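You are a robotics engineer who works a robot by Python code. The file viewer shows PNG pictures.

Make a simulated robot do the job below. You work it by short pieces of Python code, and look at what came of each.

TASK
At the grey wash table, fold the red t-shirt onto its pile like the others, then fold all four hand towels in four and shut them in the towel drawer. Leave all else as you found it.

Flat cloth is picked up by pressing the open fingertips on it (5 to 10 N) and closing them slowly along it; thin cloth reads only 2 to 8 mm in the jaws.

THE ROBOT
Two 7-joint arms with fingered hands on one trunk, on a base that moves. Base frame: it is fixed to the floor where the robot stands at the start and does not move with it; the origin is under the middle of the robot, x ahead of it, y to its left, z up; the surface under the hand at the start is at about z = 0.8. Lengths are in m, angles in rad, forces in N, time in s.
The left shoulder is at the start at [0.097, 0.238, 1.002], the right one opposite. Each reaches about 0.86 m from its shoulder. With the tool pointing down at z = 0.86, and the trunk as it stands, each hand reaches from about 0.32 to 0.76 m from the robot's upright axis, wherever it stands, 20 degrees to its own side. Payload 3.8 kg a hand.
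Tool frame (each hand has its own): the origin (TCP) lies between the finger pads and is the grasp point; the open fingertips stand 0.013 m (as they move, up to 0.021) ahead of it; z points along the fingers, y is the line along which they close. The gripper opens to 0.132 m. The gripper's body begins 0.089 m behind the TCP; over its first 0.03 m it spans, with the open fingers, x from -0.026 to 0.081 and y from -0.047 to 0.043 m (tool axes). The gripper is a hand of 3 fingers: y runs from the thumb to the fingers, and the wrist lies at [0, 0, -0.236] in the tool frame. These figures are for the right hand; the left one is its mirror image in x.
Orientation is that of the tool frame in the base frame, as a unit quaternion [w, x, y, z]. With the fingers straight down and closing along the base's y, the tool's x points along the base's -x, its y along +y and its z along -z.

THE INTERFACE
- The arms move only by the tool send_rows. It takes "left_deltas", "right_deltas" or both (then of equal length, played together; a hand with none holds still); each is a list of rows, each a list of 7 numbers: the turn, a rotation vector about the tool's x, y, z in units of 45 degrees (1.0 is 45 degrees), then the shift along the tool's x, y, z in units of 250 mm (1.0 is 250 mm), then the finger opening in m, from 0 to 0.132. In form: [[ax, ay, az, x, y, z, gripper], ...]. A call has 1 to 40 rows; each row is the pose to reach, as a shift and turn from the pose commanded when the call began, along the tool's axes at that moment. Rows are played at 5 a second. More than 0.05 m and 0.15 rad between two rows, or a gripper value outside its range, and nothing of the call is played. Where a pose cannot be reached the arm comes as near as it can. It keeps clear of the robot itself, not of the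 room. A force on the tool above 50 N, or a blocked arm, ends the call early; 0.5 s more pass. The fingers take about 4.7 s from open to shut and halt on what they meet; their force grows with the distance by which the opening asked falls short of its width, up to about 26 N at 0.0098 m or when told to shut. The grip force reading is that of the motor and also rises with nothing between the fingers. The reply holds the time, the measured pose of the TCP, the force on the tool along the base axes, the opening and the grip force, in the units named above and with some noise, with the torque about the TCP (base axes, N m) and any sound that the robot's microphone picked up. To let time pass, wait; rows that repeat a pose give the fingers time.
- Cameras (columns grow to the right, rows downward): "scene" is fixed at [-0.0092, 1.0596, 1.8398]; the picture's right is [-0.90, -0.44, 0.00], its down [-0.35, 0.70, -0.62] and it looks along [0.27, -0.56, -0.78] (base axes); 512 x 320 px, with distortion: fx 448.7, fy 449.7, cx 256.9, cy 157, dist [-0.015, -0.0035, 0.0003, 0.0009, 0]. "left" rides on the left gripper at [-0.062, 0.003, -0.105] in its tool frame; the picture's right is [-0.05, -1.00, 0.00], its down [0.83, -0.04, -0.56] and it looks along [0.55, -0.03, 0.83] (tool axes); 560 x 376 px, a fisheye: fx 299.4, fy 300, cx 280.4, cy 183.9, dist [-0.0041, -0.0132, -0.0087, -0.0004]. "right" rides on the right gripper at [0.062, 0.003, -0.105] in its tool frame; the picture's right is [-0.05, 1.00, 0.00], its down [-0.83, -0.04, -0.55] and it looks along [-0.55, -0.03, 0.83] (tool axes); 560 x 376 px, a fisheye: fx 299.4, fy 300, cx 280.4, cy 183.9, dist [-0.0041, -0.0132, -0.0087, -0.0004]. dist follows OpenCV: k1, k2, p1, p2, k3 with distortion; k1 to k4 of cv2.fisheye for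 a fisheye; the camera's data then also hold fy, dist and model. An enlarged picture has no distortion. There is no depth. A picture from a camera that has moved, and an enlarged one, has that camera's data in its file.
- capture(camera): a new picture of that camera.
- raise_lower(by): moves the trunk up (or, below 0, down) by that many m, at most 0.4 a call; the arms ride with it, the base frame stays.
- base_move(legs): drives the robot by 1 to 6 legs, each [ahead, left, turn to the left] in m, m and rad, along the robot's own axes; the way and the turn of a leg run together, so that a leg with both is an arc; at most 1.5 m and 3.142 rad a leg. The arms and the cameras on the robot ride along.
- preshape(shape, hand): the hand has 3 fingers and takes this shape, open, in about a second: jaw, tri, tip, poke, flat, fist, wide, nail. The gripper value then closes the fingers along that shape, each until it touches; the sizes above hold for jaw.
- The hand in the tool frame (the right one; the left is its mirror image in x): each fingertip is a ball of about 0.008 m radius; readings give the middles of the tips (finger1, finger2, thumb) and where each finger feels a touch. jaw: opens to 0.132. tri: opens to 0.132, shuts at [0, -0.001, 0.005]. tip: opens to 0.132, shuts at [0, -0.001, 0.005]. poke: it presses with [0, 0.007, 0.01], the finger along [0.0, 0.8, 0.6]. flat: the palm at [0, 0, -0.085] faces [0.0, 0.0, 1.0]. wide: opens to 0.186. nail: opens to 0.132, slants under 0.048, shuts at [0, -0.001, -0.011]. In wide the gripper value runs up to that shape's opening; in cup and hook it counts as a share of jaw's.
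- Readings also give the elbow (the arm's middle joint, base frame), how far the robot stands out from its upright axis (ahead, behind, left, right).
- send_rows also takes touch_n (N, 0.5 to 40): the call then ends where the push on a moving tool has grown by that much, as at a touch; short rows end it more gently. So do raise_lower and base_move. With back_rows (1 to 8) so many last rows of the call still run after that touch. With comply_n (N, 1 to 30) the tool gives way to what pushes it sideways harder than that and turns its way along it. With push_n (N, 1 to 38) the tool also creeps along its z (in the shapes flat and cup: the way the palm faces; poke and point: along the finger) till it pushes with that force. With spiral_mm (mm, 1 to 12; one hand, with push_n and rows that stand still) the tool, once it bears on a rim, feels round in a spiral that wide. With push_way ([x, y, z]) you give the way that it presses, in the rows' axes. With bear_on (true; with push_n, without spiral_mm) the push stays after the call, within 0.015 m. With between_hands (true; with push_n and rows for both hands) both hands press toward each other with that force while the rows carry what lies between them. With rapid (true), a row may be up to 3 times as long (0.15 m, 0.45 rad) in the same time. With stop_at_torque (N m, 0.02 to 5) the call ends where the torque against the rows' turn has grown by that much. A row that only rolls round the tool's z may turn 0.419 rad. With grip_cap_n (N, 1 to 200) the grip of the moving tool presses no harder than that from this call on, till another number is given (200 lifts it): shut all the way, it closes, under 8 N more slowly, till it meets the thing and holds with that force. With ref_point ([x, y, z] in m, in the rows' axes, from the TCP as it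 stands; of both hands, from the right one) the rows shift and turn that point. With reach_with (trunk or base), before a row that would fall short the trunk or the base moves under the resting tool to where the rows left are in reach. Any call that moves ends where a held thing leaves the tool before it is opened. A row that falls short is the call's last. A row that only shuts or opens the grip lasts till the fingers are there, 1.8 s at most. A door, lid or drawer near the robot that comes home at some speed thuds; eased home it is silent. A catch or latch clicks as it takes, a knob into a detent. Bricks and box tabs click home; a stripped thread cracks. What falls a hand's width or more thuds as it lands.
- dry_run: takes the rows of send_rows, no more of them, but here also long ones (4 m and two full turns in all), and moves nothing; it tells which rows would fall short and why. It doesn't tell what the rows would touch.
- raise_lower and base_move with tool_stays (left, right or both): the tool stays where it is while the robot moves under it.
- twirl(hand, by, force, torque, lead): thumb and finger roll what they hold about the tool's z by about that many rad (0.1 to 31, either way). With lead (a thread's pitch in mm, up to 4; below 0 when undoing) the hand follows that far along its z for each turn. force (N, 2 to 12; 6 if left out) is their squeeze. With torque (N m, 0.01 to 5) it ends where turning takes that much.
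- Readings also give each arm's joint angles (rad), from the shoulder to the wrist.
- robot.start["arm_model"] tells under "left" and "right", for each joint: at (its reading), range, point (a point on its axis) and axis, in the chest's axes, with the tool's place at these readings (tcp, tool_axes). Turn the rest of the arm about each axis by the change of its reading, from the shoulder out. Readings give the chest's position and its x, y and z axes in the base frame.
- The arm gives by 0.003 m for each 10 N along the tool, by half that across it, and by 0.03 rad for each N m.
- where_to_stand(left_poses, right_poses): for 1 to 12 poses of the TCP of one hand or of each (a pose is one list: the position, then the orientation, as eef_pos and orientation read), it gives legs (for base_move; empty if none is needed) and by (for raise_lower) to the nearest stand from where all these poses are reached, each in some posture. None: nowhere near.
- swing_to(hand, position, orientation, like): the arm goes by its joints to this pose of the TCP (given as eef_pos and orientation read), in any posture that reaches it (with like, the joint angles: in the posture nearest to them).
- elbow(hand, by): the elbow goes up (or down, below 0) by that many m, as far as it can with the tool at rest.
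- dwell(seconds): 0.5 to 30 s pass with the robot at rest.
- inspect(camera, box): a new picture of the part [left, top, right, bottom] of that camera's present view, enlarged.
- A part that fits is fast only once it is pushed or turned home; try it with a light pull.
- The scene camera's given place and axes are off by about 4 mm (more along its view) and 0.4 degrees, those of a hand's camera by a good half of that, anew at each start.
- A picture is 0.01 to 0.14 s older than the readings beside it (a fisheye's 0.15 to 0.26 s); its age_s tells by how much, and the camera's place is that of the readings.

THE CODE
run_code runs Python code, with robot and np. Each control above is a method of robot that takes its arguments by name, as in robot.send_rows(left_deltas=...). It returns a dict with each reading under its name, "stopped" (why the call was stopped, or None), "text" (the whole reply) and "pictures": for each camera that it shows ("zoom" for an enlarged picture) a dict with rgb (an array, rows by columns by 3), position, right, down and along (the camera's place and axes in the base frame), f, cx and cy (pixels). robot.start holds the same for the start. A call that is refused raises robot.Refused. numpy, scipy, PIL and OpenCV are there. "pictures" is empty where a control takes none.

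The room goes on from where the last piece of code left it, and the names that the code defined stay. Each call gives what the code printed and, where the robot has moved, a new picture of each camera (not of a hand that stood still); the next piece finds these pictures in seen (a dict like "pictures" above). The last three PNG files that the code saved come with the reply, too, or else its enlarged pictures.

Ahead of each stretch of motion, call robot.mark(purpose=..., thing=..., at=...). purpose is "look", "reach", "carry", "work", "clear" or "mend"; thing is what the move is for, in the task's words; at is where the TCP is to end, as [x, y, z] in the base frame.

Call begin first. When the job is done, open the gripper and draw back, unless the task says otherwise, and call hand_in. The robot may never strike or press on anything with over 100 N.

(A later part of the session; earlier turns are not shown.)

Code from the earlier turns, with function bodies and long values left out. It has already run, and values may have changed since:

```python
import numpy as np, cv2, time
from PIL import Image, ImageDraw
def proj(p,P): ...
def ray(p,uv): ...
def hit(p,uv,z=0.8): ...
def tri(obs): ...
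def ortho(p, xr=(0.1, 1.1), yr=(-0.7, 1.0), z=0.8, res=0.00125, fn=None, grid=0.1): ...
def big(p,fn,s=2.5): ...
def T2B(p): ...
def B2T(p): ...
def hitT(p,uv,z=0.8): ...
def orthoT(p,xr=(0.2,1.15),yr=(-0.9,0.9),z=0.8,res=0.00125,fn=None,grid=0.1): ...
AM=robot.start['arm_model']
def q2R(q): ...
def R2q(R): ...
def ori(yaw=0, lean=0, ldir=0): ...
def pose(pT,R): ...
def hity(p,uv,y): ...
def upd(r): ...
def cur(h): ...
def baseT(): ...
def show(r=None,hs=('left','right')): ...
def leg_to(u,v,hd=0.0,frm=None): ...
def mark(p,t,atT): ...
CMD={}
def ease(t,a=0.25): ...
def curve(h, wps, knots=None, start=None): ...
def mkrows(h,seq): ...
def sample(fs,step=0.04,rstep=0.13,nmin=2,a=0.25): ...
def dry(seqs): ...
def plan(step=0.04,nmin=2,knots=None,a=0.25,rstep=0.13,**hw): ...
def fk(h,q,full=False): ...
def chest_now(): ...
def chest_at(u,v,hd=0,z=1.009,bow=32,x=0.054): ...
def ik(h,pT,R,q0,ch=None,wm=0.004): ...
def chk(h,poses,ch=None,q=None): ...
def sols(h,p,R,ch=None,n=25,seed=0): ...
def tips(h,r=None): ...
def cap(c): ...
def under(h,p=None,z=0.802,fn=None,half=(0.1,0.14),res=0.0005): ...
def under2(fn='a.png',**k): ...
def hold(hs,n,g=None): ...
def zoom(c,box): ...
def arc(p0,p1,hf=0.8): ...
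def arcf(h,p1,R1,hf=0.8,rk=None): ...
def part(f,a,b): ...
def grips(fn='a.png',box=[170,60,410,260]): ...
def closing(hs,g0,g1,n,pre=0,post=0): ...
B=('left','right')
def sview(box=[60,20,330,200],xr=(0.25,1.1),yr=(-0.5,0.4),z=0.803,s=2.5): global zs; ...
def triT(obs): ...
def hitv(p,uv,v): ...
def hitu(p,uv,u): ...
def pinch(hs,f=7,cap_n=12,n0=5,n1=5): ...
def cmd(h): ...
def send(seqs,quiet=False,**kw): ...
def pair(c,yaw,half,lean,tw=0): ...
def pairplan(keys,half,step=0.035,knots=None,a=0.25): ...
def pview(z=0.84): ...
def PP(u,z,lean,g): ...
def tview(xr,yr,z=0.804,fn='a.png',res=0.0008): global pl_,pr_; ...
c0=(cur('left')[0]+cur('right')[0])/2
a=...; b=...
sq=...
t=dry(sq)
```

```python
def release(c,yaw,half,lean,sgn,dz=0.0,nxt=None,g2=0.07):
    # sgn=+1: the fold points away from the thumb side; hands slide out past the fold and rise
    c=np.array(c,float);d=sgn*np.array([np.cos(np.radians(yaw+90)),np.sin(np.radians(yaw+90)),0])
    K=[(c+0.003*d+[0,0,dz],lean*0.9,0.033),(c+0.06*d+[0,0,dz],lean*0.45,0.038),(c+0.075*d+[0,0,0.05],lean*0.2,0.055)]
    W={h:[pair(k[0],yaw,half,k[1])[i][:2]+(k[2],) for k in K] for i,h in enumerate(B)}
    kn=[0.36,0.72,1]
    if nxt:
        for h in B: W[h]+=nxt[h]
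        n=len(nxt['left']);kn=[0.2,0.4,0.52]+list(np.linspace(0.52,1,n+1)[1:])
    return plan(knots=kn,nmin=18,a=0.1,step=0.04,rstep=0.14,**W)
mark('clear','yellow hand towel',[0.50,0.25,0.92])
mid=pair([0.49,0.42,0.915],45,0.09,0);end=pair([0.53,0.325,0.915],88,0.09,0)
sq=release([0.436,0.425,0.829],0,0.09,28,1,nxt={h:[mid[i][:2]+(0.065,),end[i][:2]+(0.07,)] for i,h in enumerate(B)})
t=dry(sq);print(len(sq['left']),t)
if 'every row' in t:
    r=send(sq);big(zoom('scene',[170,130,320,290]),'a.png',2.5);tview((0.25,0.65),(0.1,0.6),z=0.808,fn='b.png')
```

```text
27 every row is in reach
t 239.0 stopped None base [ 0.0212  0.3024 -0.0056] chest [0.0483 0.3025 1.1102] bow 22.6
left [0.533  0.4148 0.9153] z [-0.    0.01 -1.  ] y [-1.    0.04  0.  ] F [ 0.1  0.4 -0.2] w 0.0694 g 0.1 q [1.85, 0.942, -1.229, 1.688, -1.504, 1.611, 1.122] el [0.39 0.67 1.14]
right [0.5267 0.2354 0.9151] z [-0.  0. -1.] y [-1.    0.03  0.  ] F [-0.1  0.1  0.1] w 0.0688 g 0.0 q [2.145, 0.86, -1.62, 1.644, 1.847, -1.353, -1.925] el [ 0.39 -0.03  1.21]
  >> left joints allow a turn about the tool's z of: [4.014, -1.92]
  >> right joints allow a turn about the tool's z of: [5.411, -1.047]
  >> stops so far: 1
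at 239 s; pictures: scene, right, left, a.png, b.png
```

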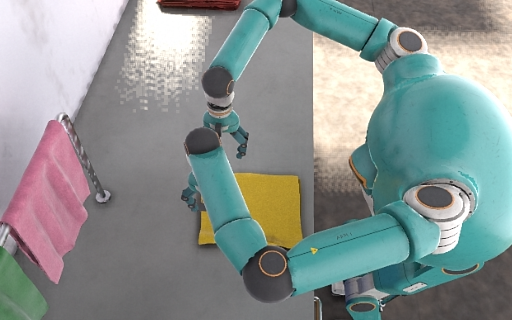

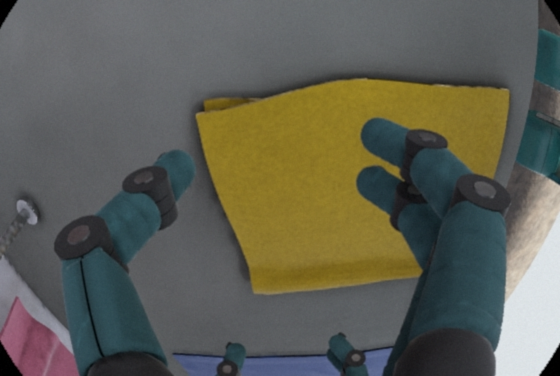

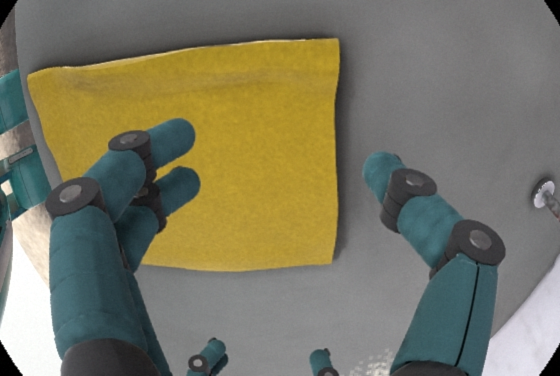

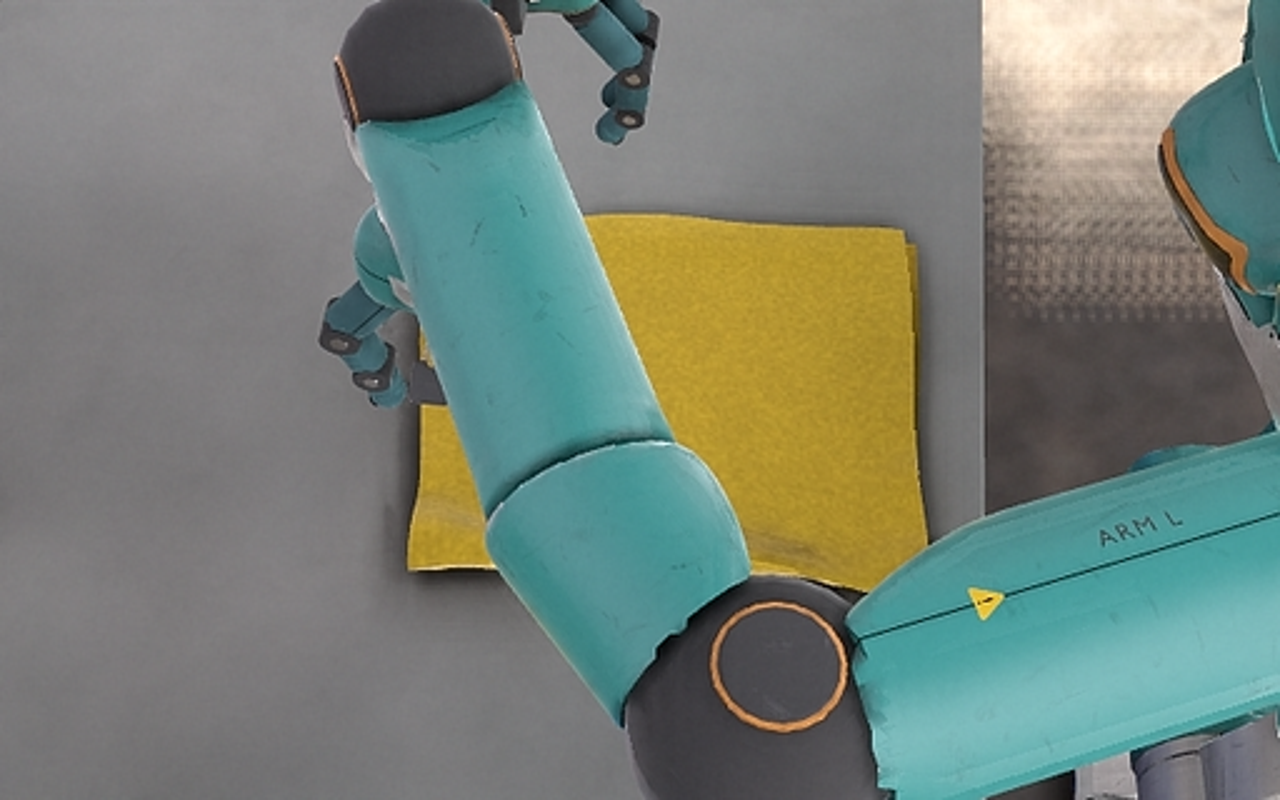

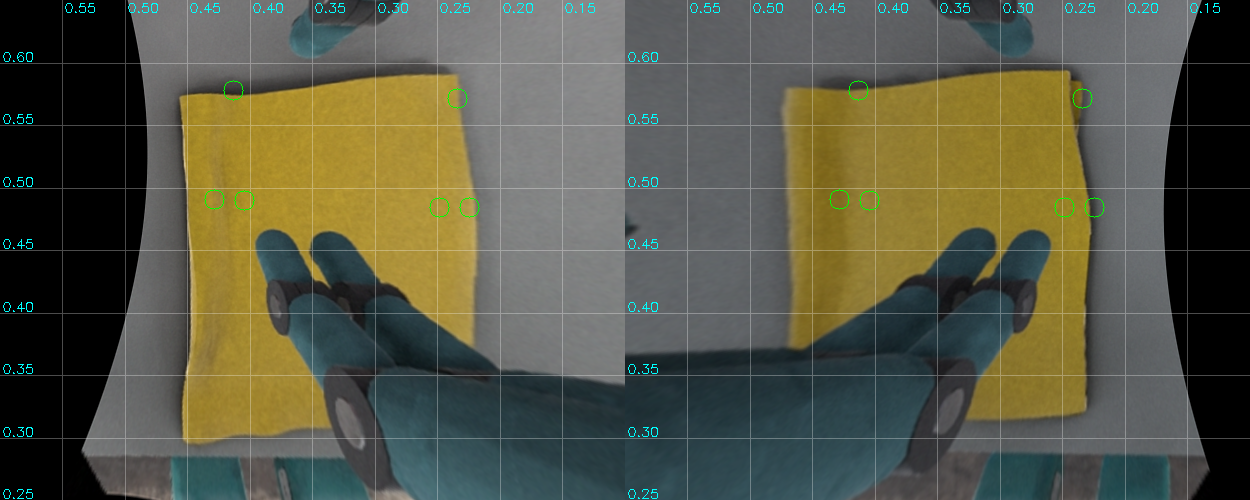

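```python
show()
print(baseT())
p=cap('scene'); big(p,'s.png',2)
```

```text
t 239.0 stopped None base [ 0.0212  0.3024 -0.0056] chest [0.0483 0.3025 1.1102] bow 22.6
left [0.533  0.4148 0.9153] z [-0.    0.01 -1.  ] y [-1.    0.04  0.  ] F [ 0.1  0.4 -0.2] w 0.0694 g 0.1 q [1.85, 0.942, -1.229, 1.688, -1.504, 1.611, 1.122] el [0.39 0.67 1.14]
right [0.5267 0.2354 0.9151] z [-0.  0. -1.] y [-1.    0.03  0.  ] F [-0.1  0.1  0.1] w 0.0688 g 0.0 q [2.145, 0.86, -1.62, 1.644, 1.847, -1.353, -1.925] el [ 0.39 -0.03  1.21]
  >> left joints allow a turn about the tool's z of: [4.014, -1.92]
  >> right joints allow a turn about the tool's z of: [5.411, -1.047]
  >> stops so far: 1
[ 0.0212  0.3024 -0.0056]
at 239 s; pictures: s.png
```

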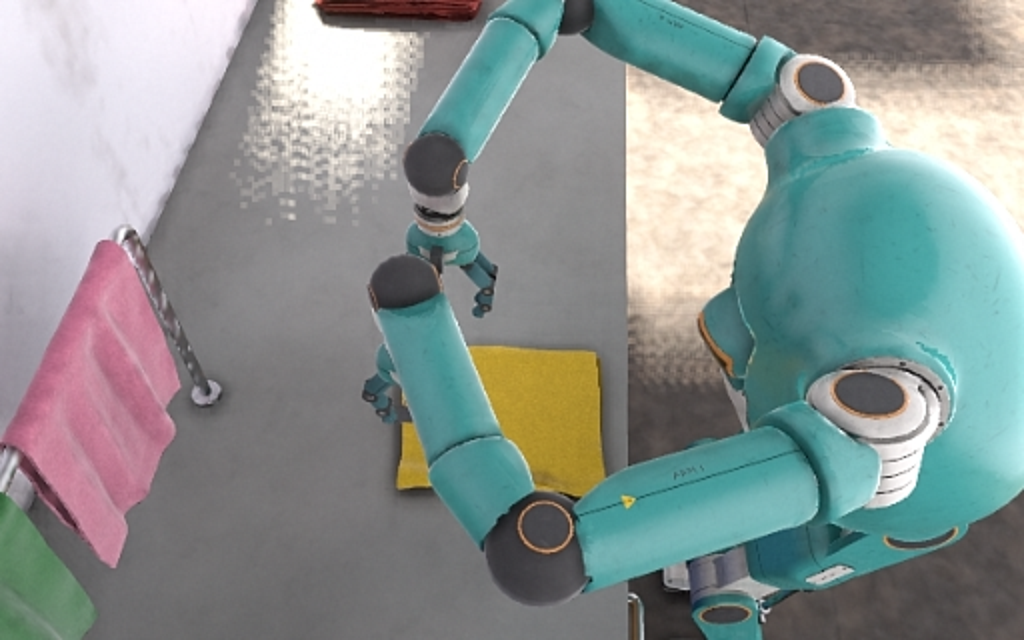

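```python
pl=cap('left');pr=cap('right')
from PIL import Image
Image.fromarray(np.hstack([pl['rgb'],pr['rgb']])).resize((1680,564)).save('a.png')
```

```text
at 239 s; pictures: a.png
```

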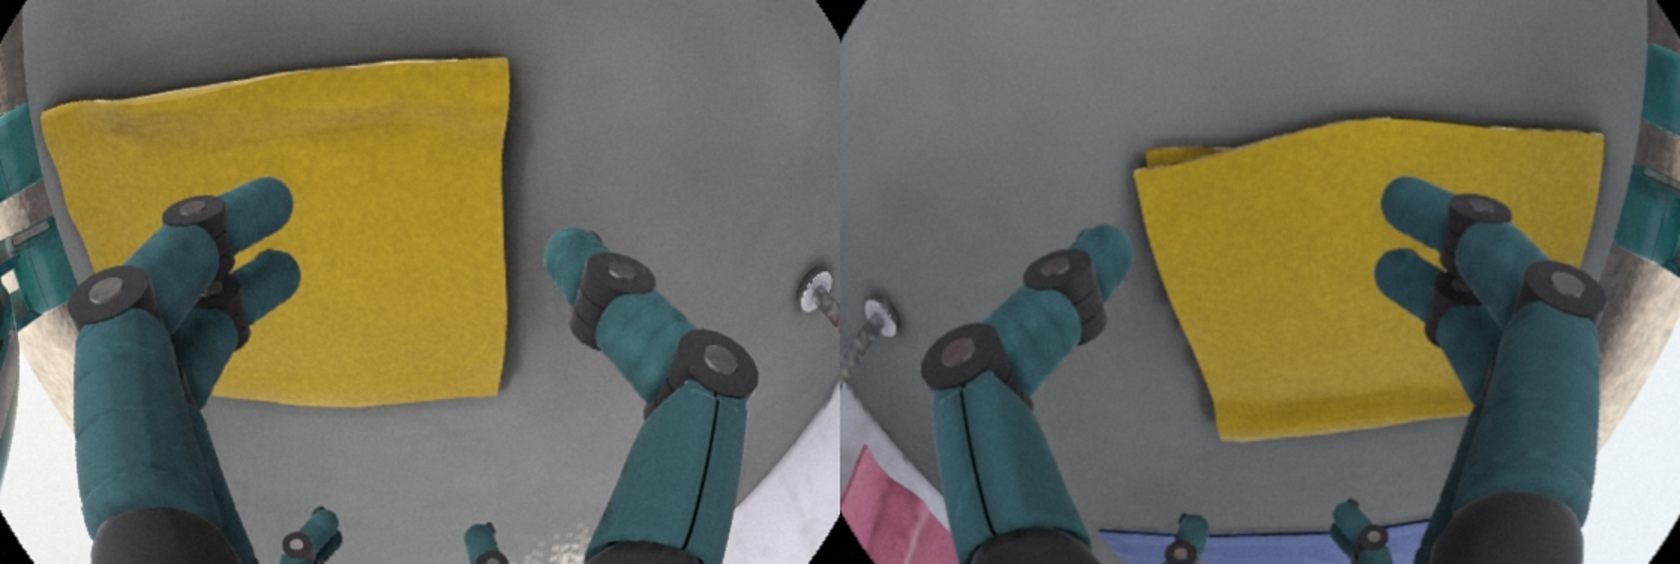

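```python
mark('reach','blue hand towel',[0.533,0.912,0.915])
r=upd(robot.base_move(legs=[leg_to(0.02,0.80,0)]));CMD.clear();show()
tview((0.25,0.90),(0.60,1.05),z=0.804)
```

```text
t 243.6 stopped None base [ 0.0163  0.8012 -0.0026] chest [0.0468 0.7977 1.1103] bow 22.6
left [0.532  0.911  0.9149] z [-0.  0. -1.] y [-1.    0.04  0.  ] F [ 0.1  0.9 -0.1] w 0.0694 g 0.1 q [1.85, 0.942, -1.229, 1.686, -1.504, 1.611, 1.119] el [0.39 1.17 1.14]
right [0.5252 0.7318 0.9152] z [-0.  0. -1.] y [-1.    0.03  0.  ] F [-0.   0.4  0.2] w 0.0688 g 0.0 q [2.145, 0.859, -1.62, 1.646, 1.847, -1.353, -1.922] el [0.39 0.47 1.21]
  >> stops so far: 1
at 244 s; pictures: scene, right, left, a.png
```

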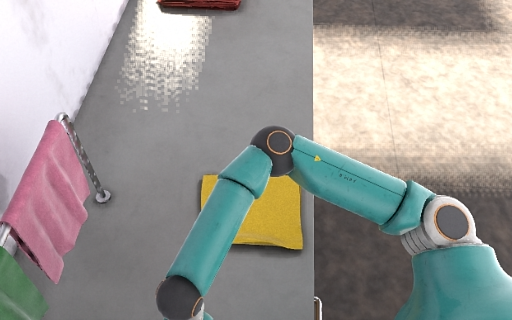

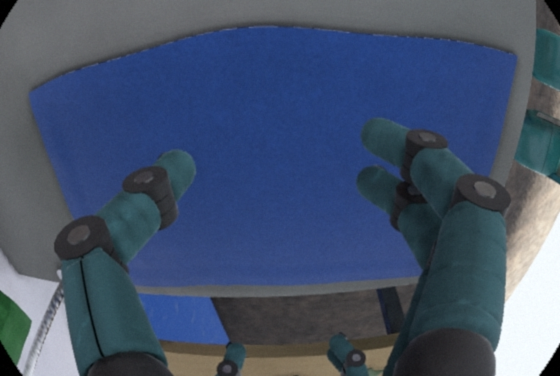

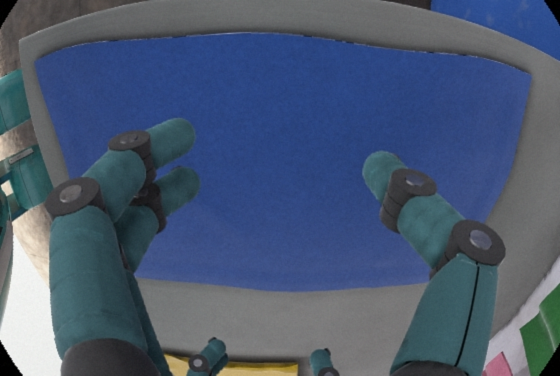

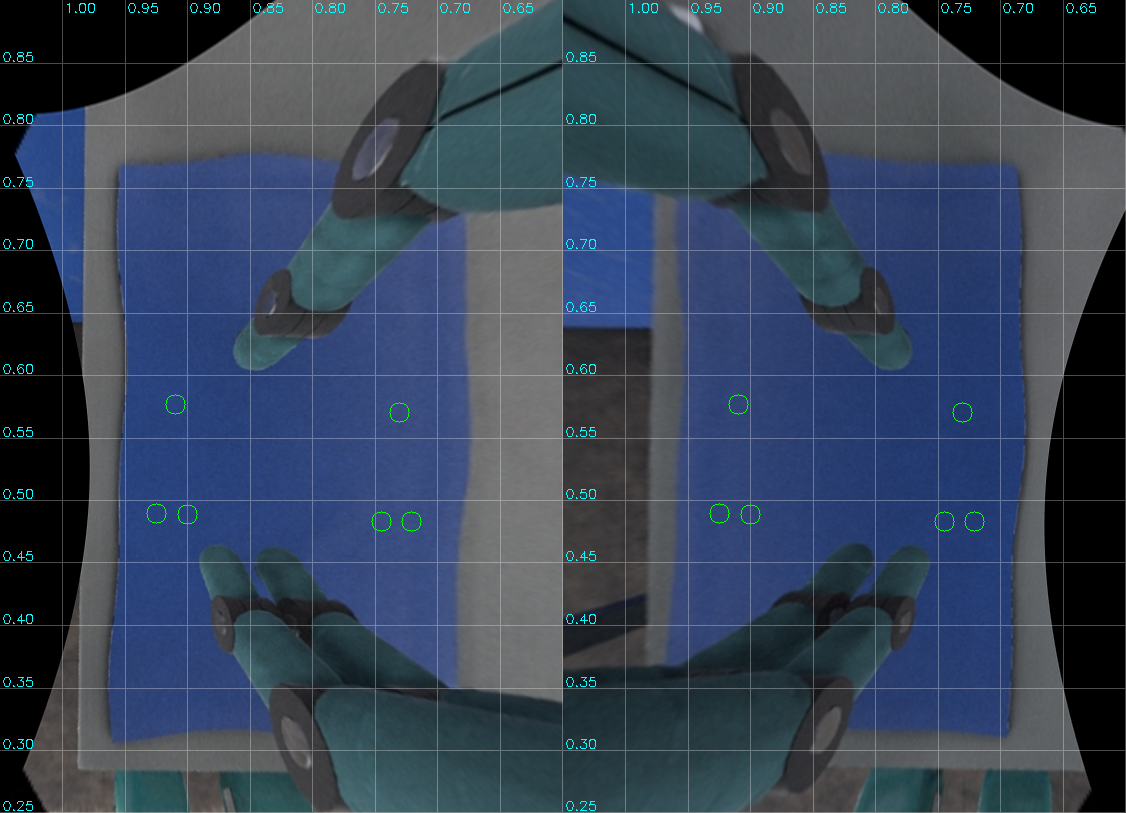

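```python
c=np.array([0.541,0.821,0.821])
L,Rr=pair(c,90.5,0.09,0)
sq=plan(left=[(L[0]+[0,0,0.03],L[1],0.07),(L[0],L[1],0.07)],right=[(Rr[0]+[0,0,0.03],Rr[1],0.07),(Rr[0],Rr[1],0.07)],step=0.025,nmin=6)
print(dry(sq))
mark('reach','blue hand towel',L[0])
r=send(sq)
r=pinch(B,cap_n=12,n0=4,n1=6)
grips()
```

```text
every row is in reach
t 245.3 stopped None base [ 0.0164  0.8008 -0.0026] chest [0.0467 0.796  1.1107] bow 22.6
left [0.5402 0.9099 0.8207] z [ 0.  0. -1.] y [-1.   -0.01 -0.  ] F [ 0.3  0.5 -0.2] w 0.0694 g 0.2 q [1.709, 0.881, -1.304, 1.639, -1.649, 1.466, 1.14] el [0.39 1.16 1.09]
right [0.5418 0.7297 0.8206] z [ 0.    0.01 -1.  ] y [-1.   -0.01 -0.  ] F [-0.4 -0.   0.2] w 0.0688 g 0.0 q [1.995, 0.773, -1.684, 1.559, 1.719, -1.215, -1.979] el [0.4  0.48 1.16]
  >> left joints allow a turn about the tool's z of: [4.014, -1.92]
  >> right joints allow a turn about the tool's z of: [5.411, -0.873]
  >> stops so far: 1
left z 0.8168 F [-0.1, 1.4, 7.5] T [-0.1   0.24  0.  ]
right z 0.8148 F [0.1, 0.3, 6.7] T [-0.15  0.21  0.02]
t 251.5 stopped None base [ 0.0164  0.8008 -0.0026] chest [0.0457 0.796  1.1107] bow 22.5
left [0.5399 0.9087 0.8173] z [ 0.  0. -1.] y [-1.   -0.01 -0.  ] F [-1.2 -0.9  7.4] w 0.0023 g 12.0 q [1.702, 0.876, -1.304, 1.63, -1.651, 1.459, 1.134] el [0.39 1.16 1.09]
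right [0.5422 0.7304 0.8147] z [ 0.01  0.01 -1.  ] y [-1.   -0.01 -0.01] F [-0.7  1.7  7. ] w 0.0093 g 12.0 q [1.981, 0.768, -1.682, 1.552, 1.707, -1.206, -1.979] el [0.4  0.48 1.15]
  >> left_mean force: [-0.17, -1.05, 6.09]
  >> right_mean force: [-1.39, 1.35, 6.47]
  >> left joints allow a turn about the tool's z of: [4.014, -1.92]
  >> right joints allow a turn about the tool's z of: [5.411, -0.873]
  >> stops so far: 1
at 252 s; pictures: scene, right, left, a.png
```

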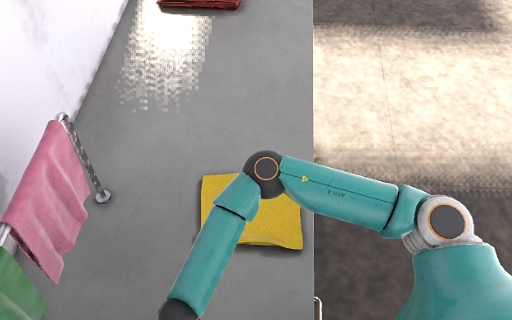

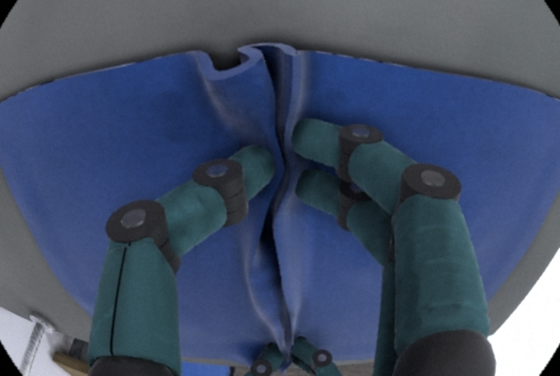

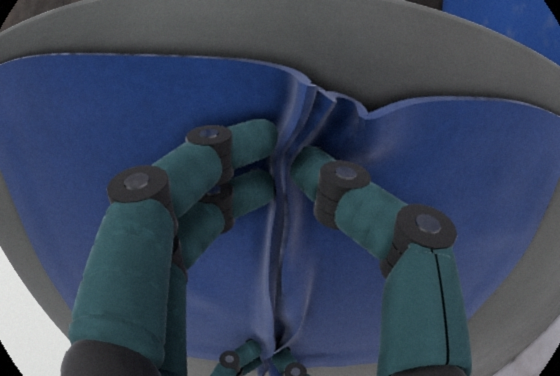

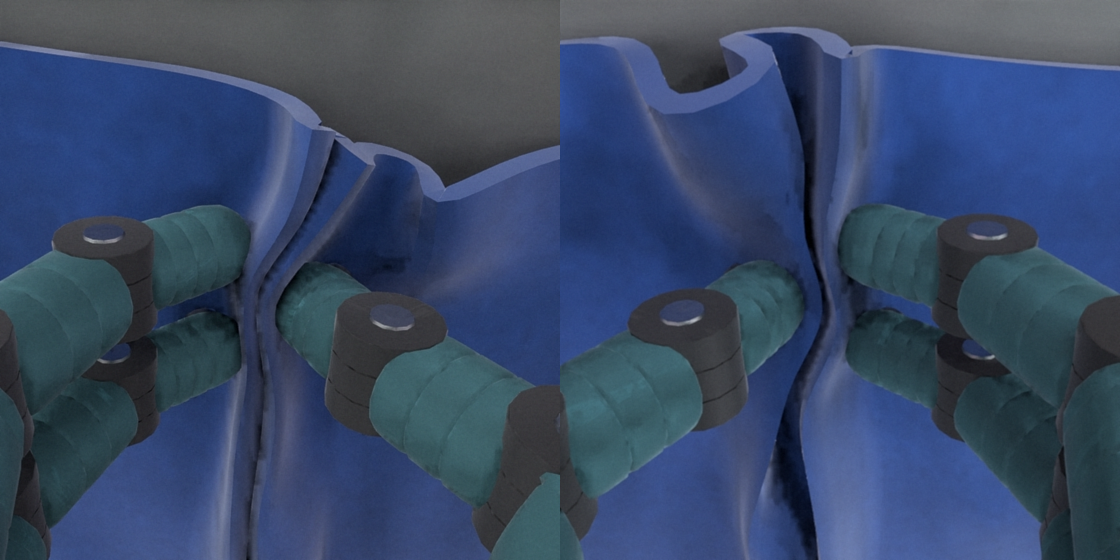

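```python
v0=0.672
c=np.array([0.541,0.820,0.816])
sq=pairplan([(c,90.5,0),([0.541,0.818,0.95],90.5,0),([0.50,0.765,1.025],63,0),([0.438,v0,1.03],0,0)],0.09)
print(len(sq['left']),dry(sq))
mark('work','blue hand towel',sq['left'][-1][0])
r=send(sq)
grips()
```

```text
26 every row is in reach
t 257.3 stopped None base [ 0.0164  0.8008 -0.0026] chest [0.0469 0.7961 1.11  ] bow 22.7
left [0.5292 0.6723 1.0263] z [-0.  0. -1.] y [-0.  1.  0.] F [-1.1  0.5 -0.3] w 0.0013 g 11.8 q [2.232, 0.262, -1.199, 0.932, -1.431, 1.77, -0.386] el [0.39 0.93 1.2 ]
right [0.3497 0.6729 1.0277] z [-0.   -0.01 -1.  ] y [ 0.    1.   -0.01] F [0.9 0.6 0.6] w 0.0076 g 12.1 q [2.564, 1.236, -1.66, 2.279, 2.143, -1.377, -0.113] el [0.29 0.38 1.31]
  >> left joints allow a turn about the tool's z of: [2.618, -3.491]
  >> right joints allow a turn about the tool's z of: [3.316, -3.142]
  >> stops so far: 1
at 258 s; pictures: scene, right, left, a.png
```

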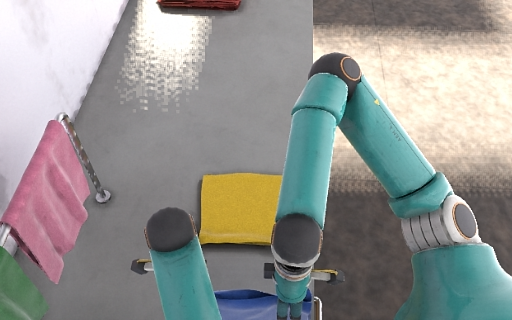

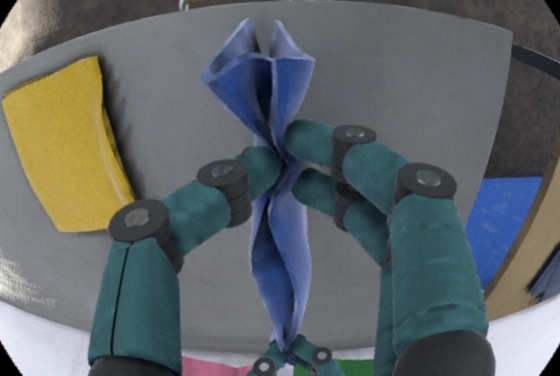

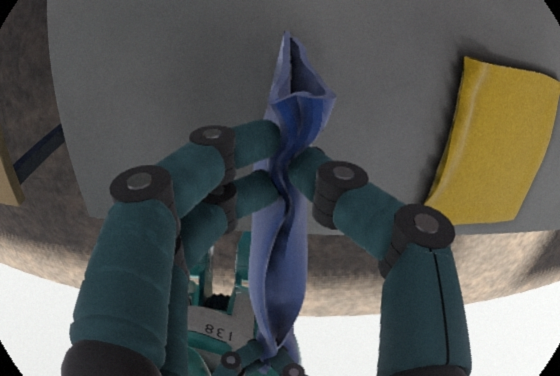

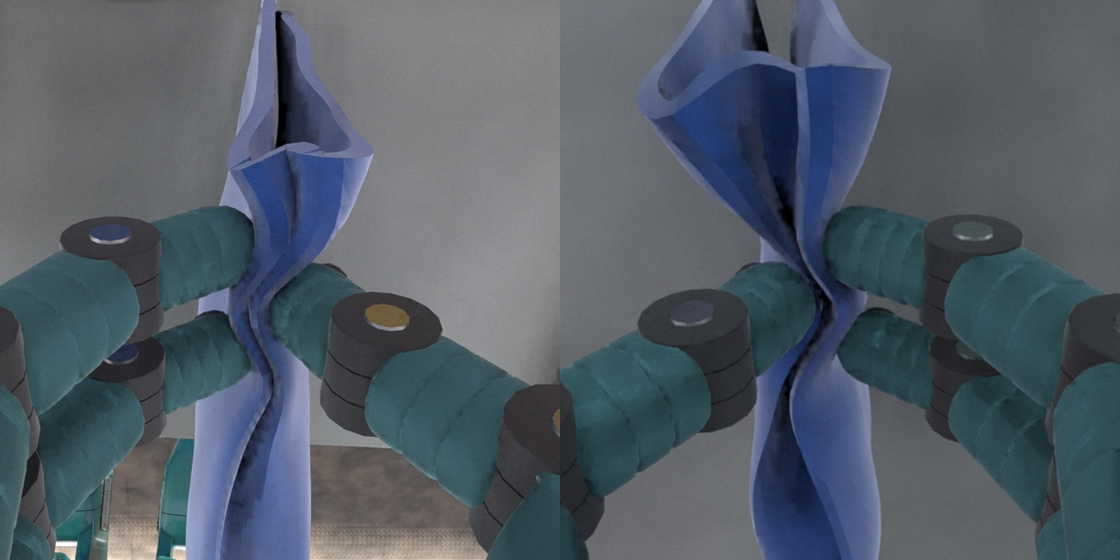

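```python
def laykeys(v0,u=0.436):
    return [([u,v0,1.028],0,0),([u,v0+0.042,1.003],0,4),([u,v0+0.11,0.95],0,12),([u,v0+0.25,0.829],0,28)]
sq=pairplan(laykeys(v0),0.09,step=0.03,a=0.18)
print(len(sq['left']),dry(sq))
mark('work','blue hand towel',sq['left'][-1][0])
r=send(sq)
grips()
```

```text
14 every row is in reach
t 260.8 stopped None base [ 0.0164  0.8008 -0.0026] chest [0.0467 0.7958 1.1102] bow 22.6
left [0.5258 0.922  0.8286] z [ 0.   -0.47 -0.88] y [ 0.    0.88 -0.47] F [-1.1  0.2  0. ] w 0.0012 g 12.5 q [1.398, 1.133, -1.031, 1.758, -1.421, 1.138, -0.731] el [0.32 1.25 1.06]
right [0.3461 0.9208 0.8244] z [-0.   -0.48 -0.88] y [-0.01  0.88 -0.48] F [ 0.4 -0.5  1.1] w 0.0076 g 12.4 q [2.347, -0.122, -1.859, 1.211, 2.101, -1.522, 0.042] el [0.34 0.77 1.17]
  >> left joints allow a turn about the tool's z of: [2.269, -3.84]
  >> right joints allow a turn about the tool's z of: [3.316, -3.142]
  >> stops so far: 1
at 261 s; pictures: scene, right, left, a.png
```

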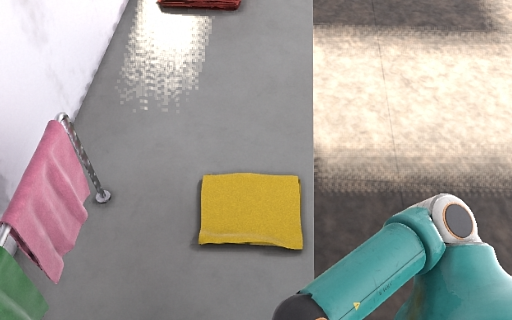

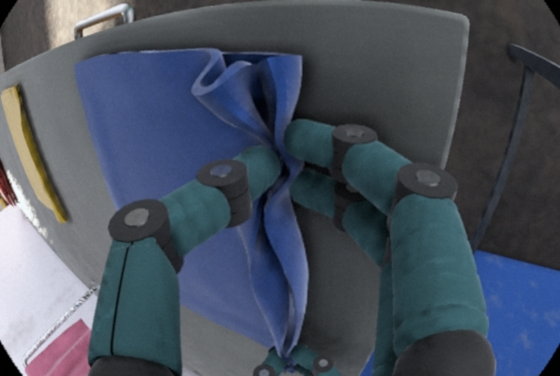

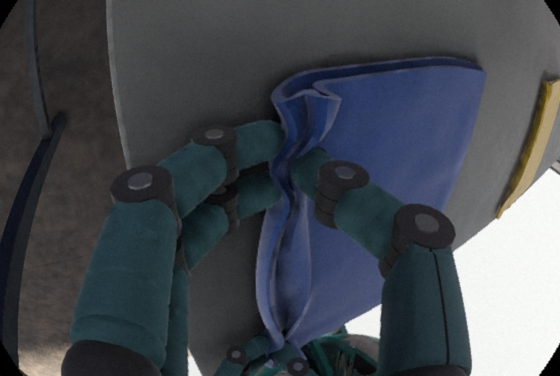

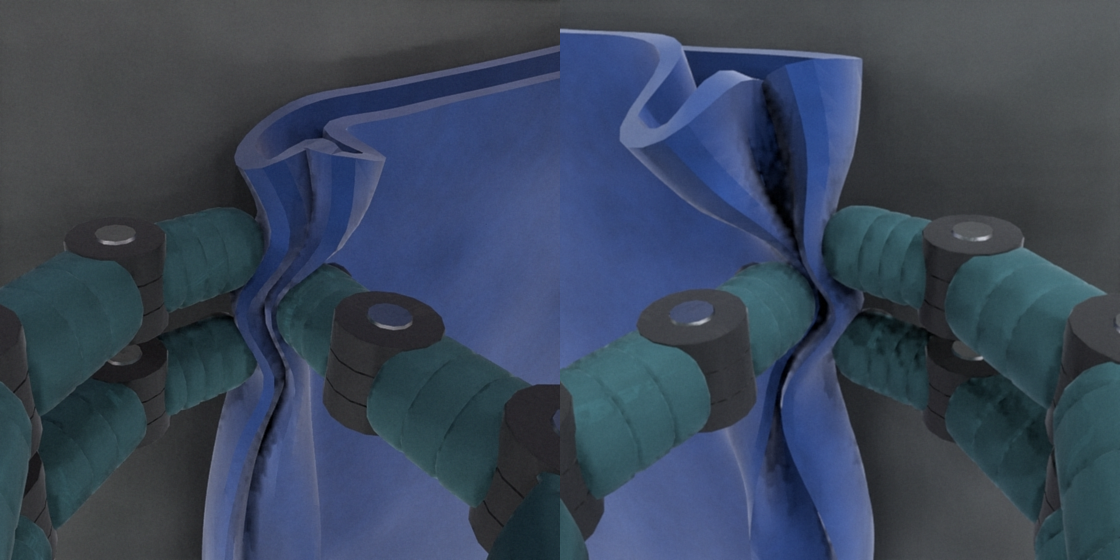

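```python
for h in B:
    print(AM[h]['range'])
for bu in (0.016,0.05):
  ch=chest_at(bu,0.80,0,1.11,22.7,0.029)
  for h,v in (('left',0.885),('right',0.705)):
    q0=[1.85,0.942,-1.229,1.686,-1.504,1.611,1.119] if h=='left' else [2.145,0.859,-1.62,1.646,1.847,-1.353,-1.922]
    P=[([0.53,v,0.95],ori(90,0,0)),([0.6,v,1.0],ori(90,20,0)),([0.66,v,1.05],ori(90,40,0)),([0.72,v,1.1],ori(90,60,0)),([0.77,v,1.135],ori(90,75,0)),([0.80,v,1.135],ori(90,90,0)),([0.86,v,1.135],ori(90,90,0)),([0.86,v,1.135],ori(90,75,0)),([0.86,v,1.135],ori(90,60,0))]
    chk(h,P,ch,q0)
p=zoom('scene',[0,100,130,320]);big(p,'s.png',1)
```

```text
[[-1.15192, 2.96706], [-0.40143, 2.56563], [-2.56563, 2.56563], [0.03491, 2.51327], [-2.86234, 2.86234], [-2.00713, 2.00713], [-3.00197, 3.00197]]
[[-1.15192, 2.96706], [-0.40143, 2.56563], [-2.56563, 2.56563], [0.03491, 2.51327], [-2.86234, 2.86234], [-2.00713, 2.00713], [-3.00197, 3.00197]]
left [0.53  0.885 0.95 ] e0.0000 [ 2.07  0.91 -1.42  1.63 -1.35  1.53  1.17] el [0.39 1.15 1.19]
left [0.6   0.885 1.   ] e0.0000 [ 2.18  0.94 -1.48  1.65 -1.58  1.39  1.2 ] el [0.38 1.15 1.23]
left [0.66  0.885 1.05 ] e0.0000 [ 2.22  0.96 -1.5   1.69 -1.89  1.29  1.3 ] el [0.37 1.15 1.24]
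left [0.72  0.885 1.1  ] e0.0000 [ 2.23  0.95 -1.56  1.67 -2.26  1.17  1.45] el [0.37 1.15 1.24]
left [0.77  0.885 1.135] e0.0001 [ 2.27  0.9  -1.7   1.57 -2.55  1.04  1.64] el [0.38 1.13 1.24]
left [0.8   0.885 1.135] e0.0006 [ 2.5   0.68 -2.29  1.48 -2.83  0.97  2.32] el [0.37 1.06 1.29]
left [0.86  0.885 1.135] e0.0002 [ 2.35  0.61 -2.19  1.14 -2.83  0.78  2.2 ] el [0.39 1.04 1.24]
left [0.86  0.885 1.135] e0.0000 [ 2.33  0.66 -1.95  1.05 -2.35  0.68  1.59] el [0.39 1.06 1.24]
left [0.86  0.885 1.135] e0.0001 [ 2.26  0.59 -1.66  0.76 -1.89  0.83  0.91] el [0.4  1.04 1.22]
right [0.53  0.705 0.95 ] e0.0000 [ 2.17  0.94 -1.58  1.65  1.88 -1.43 -2.02] el [0.38 0.45 1.22]
right [0.6   0.705 1.   ] e0.0000 [ 2.23  0.97 -1.56  1.67  1.6  -1.34 -1.95] el [0.37 0.45 1.24]
right [0.66  0.705 1.05 ] e0.0000 [ 2.24  0.99 -1.53  1.71  1.26 -1.26 -1.84] el [0.37 0.44 1.24]
right [0.72  0.705 1.1  ] e0.0000 [ 2.19  0.97 -1.5   1.69  0.86 -1.19 -1.73] el [0.37 0.44 1.23]
right [0.77  0.705 1.135] e0.0000 [ 2.12  0.93 -1.48  1.59  0.53 -1.1  -1.64] el [0.38 0.45 1.21]
right [0.8   0.705 1.135] e0.0000 [ 1.99  0.86 -1.47  1.51  0.09 -1.07 -1.44] el [0.39 0.46 1.16]
right [0.86  0.705 1.135] e0.0000 [ 1.98  0.73 -1.45  1.16  0.09 -0.86 -1.47] el [0.41 0.5  1.15]
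right [0.86  0.705 1.135] e0.0000 [ 2.07  0.72 -1.41  1.07  0.58 -0.85 -1.86] el [0.4  0.51 1.18]
right [0.86  0.705 1.135] e0.0001 [ 2.14  0.61 -1.34  0.79  1.01 -0.94 -2.3 ] el [0.41 0.55 1.2 ]
left [0.53  0.885 0.95 ] e0.0000 [ 2.07  0.96 -1.41  1.78 -1.34  1.52  1.27] el [0.41 1.16 1.2 ]
left [0.6   0.885 1.   ] e0.0000 [ 2.19  0.99 -1.47  1.8  -1.58  1.41  1.3 ] el [0.4  1.16 1.23]
left [0.66  0.885 1.05 ] e0.0000 [ 2.24  1.01 -1.49  1.83 -1.89  1.33  1.4 ] el [0.4  1.16 1.24]
left [0.72  0.885 1.1  ] e0.0000 [ 2.25  0.99 -1.55  1.82 -2.27  1.24  1.52] el [0.4  1.16 1.24]
left [0.77  0.885 1.135] e0.0001 [ 2.28  0.95 -1.68  1.73 -2.57  1.14  1.68] el [0.4  1.14 1.25]
left [0.8   0.885 1.135] e0.0006 [ 2.55  0.72 -2.3   1.64 -2.83  1.06  2.35] el [0.39 1.07 1.3 ]
left [0.86  0.885 1.135] e0.0004 [ 2.44  0.65 -2.27  1.34 -2.83  0.89  2.29] el [0.41 1.05 1.27]
left [0.86  0.885 1.135] e0.0000 [ 2.38  0.75 -1.97  1.27 -2.43  0.78  1.7 ] el [0.41 1.08 1.26]
left [0.86  0.885 1.135] e0.0000 [ 2.31  0.72 -1.72  1.05 -1.97  0.88  1.11] el [0.42 1.07 1.25]
right [0.53  0.705 0.95 ] e0.0000 [ 2.19  0.99 -1.58  1.8   1.87 -1.41 -1.92] el [0.4  0.44 1.23]
right [0.6   0.705 1.   ] e0.0000 [ 2.25  1.02 -1.55  1.81  1.6  -1.36 -1.85] el [0.39 0.43 1.24]
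right [0.66  0.705 1.05 ] e0.0000 [ 2.25  1.03 -1.52  1.85  1.26 -1.31 -1.75] el [0.39 0.43 1.25]
right [0.72  0.705 1.1  ] e0.0000 [ 2.21  1.02 -1.5   1.83  0.86 -1.26 -1.65] el [0.4  0.43 1.23]
right [0.77  0.705 1.135] e0.0000 [ 2.14  0.98 -1.49  1.74  0.53 -1.19 -1.58] el [0.41 0.44 1.21]
right [0.8   0.705 1.135] e0.0000 [ 2.01  0.92 -1.49  1.67  0.1  -1.17 -1.41] el [0.42 0.45 1.17]
right [0.86  0.705 1.135] e0.0000 [ 1.99  0.81 -1.46  1.37  0.09 -0.98 -1.45] el [0.43 0.48 1.16]
right [0.86  0.705 1.135] e0.0000 [ 2.07  0.81 -1.42  1.29  0.54 -0.96 -1.77] el [0.43 0.48 1.19]
right [0.86  0.705 1.135] e0.0000 [ 2.14  0.74 -1.35  1.07  0.95 -1.03 -2.14] el [0.43 0.51 1.2 ]
at 261 s; pictures: s.png
```

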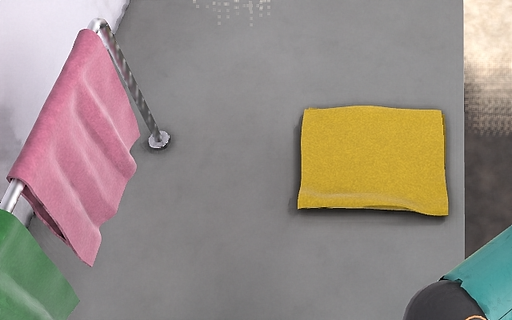

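```python
L,Rr=pair([0.47,0.93,0.96],20,0.09,10)
sq=release([0.436,v0+0.25,0.829],0,0.09,28,1,dz=-0.003,nxt={'left':[(L[0],L[1],0.055)],'right':[(Rr[0],Rr[1],0.055)]})
print(len(sq['left']),dry(sq))
mark('clear','blue hand towel',sq['left'][-1][0])
r=send(sq)
tview((0.25,0.70),(0.62,1.05),z=0.808)
```

```text
18 every row is in reach
t 265.0 stopped None base [ 0.0164  0.8008 -0.0026] chest [0.0473 0.7962 1.1094] bow 22.7
left [0.5552 0.9615 0.9591] z [ 0.06 -0.17 -0.98] y [-0.33  0.93 -0.18] F [0.  0.6 0. ] w 0.0551 g 0.1 q [1.765, 1.14, -1.052, 1.698, -1.443, 1.559, -0.248] el [0.35 1.23 1.14]
right [0.3856 0.8997 0.9602] z [ 0.06 -0.17 -0.98] y [-0.33  0.93 -0.18] F [-0.3  0.4  0.3] w 0.0549 g 0.1 q [2.485, 0.351, -1.632, 1.607, 2.033, -1.419, -0.258] el [0.37 0.65 1.27]
  >> left joints allow a turn about the tool's z of: [2.618, -3.316]
  >> right joints allow a turn about the tool's z of: [3.665, -2.793]
  >> stops so far: 1
at 265 s; pictures: scene, right, left, a.png
```

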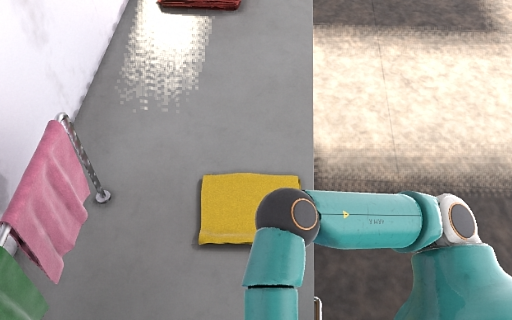

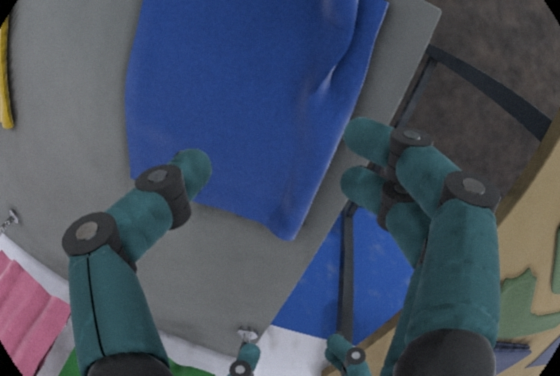

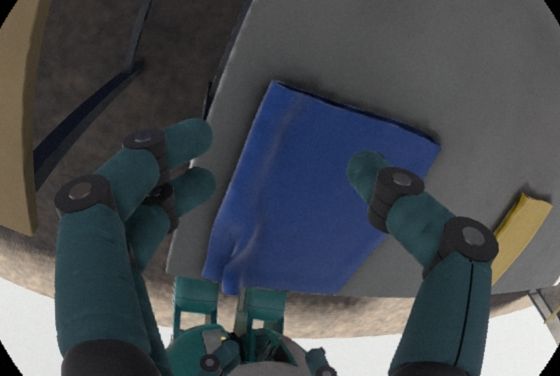

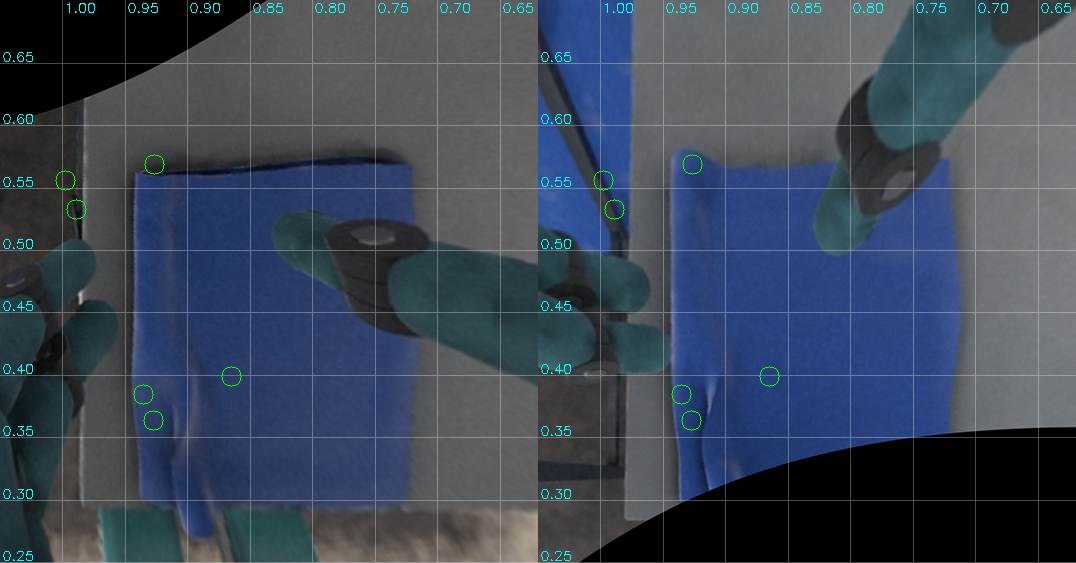

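```python
a=zoom('left',[170,190,330,310])['rgb'];b=zoom('right',[260,0,420,120])['rgb']
Image.fromarray(np.hstack([a,b])).save('a.png')
a=zoom('left',[250,60,460,220])['rgb'];b=zoom('right',[0,220,260,376])['rgb']
Image.fromarray(a).save('b.png');Image.fromarray(b).save('c.png')
```

```text
at 265 s; pictures: a.png, b.png, c.png
```

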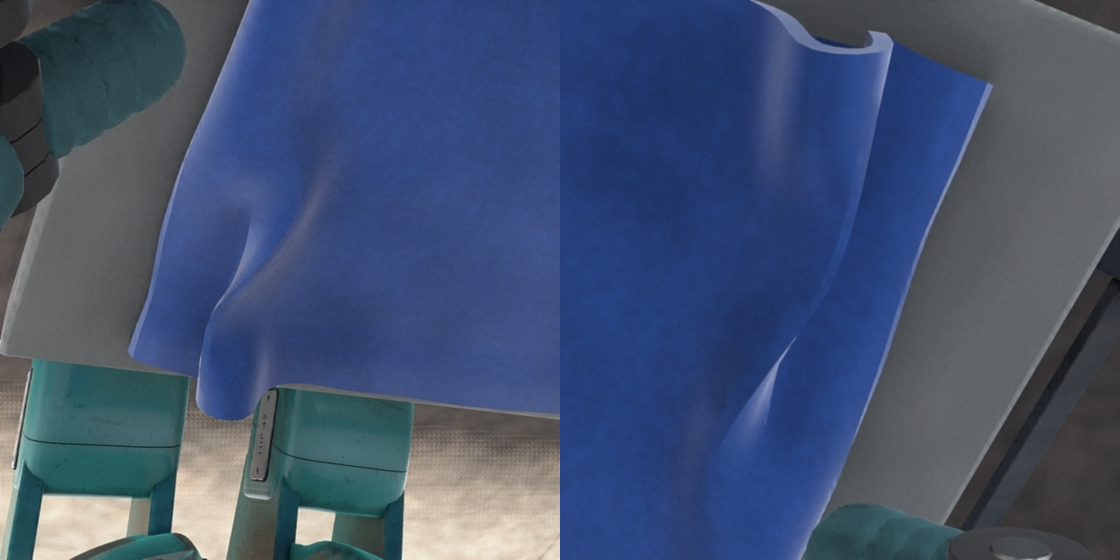

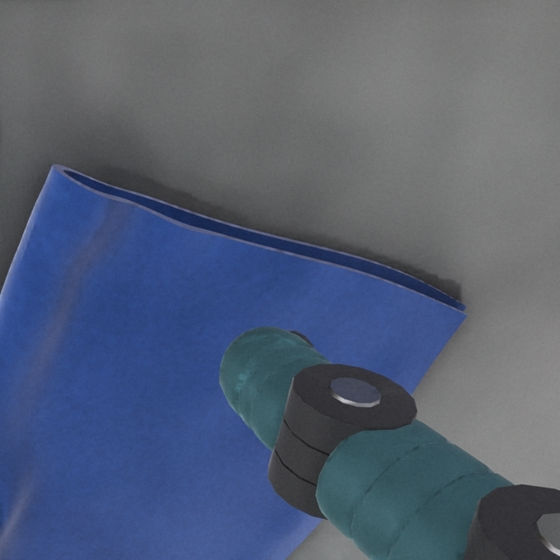

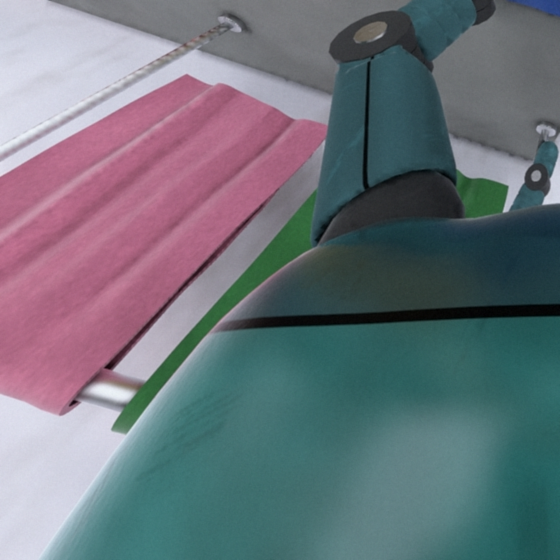

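```python
sq=pairplan([([0.47,0.93,0.96],20,10),([0.56,0.85,1.03],65,32),([0.71,0.795,1.105],90,70)],0.09,step=0.04,a=0.2)
print(len(sq['left']),dry(sq))
mark('reach','green hand towel',sq['left'][-1][0])
r=send(sq)
pl=cap('left');pr=cap('right')
Image.fromarray(np.hstack([np.rot90(pl['rgb'],1),np.rot90(pr['rgb'],-1)])).resize((1504,1120)).save('a.png')
```

```text
19 every row is in reach
t 269.4 stopped None base [ 0.0164  0.8008 -0.0026] chest [0.0473 0.7962 1.1095] bow 22.7
left [0.7109 0.8851 1.1048] z [ 0.94 -0.   -0.34] y [-0.34  0.   -0.94] F [-0.2  1.1  0.3] w 0.0552 g 0.1 q [1.873, 0.934, -1.136, 1.826, -2.644, 1.375, 1.365] el [0.39 1.16 1.15]
right [0.709  0.7042 1.1065] z [ 0.94 -0.   -0.34] y [-0.34 -0.   -0.94] F [-1.2 -0.7  0.6] w 0.055 g 0.0 q [2.423, 0.965, -1.883, 1.834, 0.675, -1.103, -1.332] el [0.36 0.45 1.28]
  >> left joints allow a turn about the tool's z of: [5.236, -1.92]
  >> right joints allow a turn about the tool's z of: [6.283, -2.094]
  >> stops so far: 1
at 269 s; pictures: scene, right, left, a.png
```

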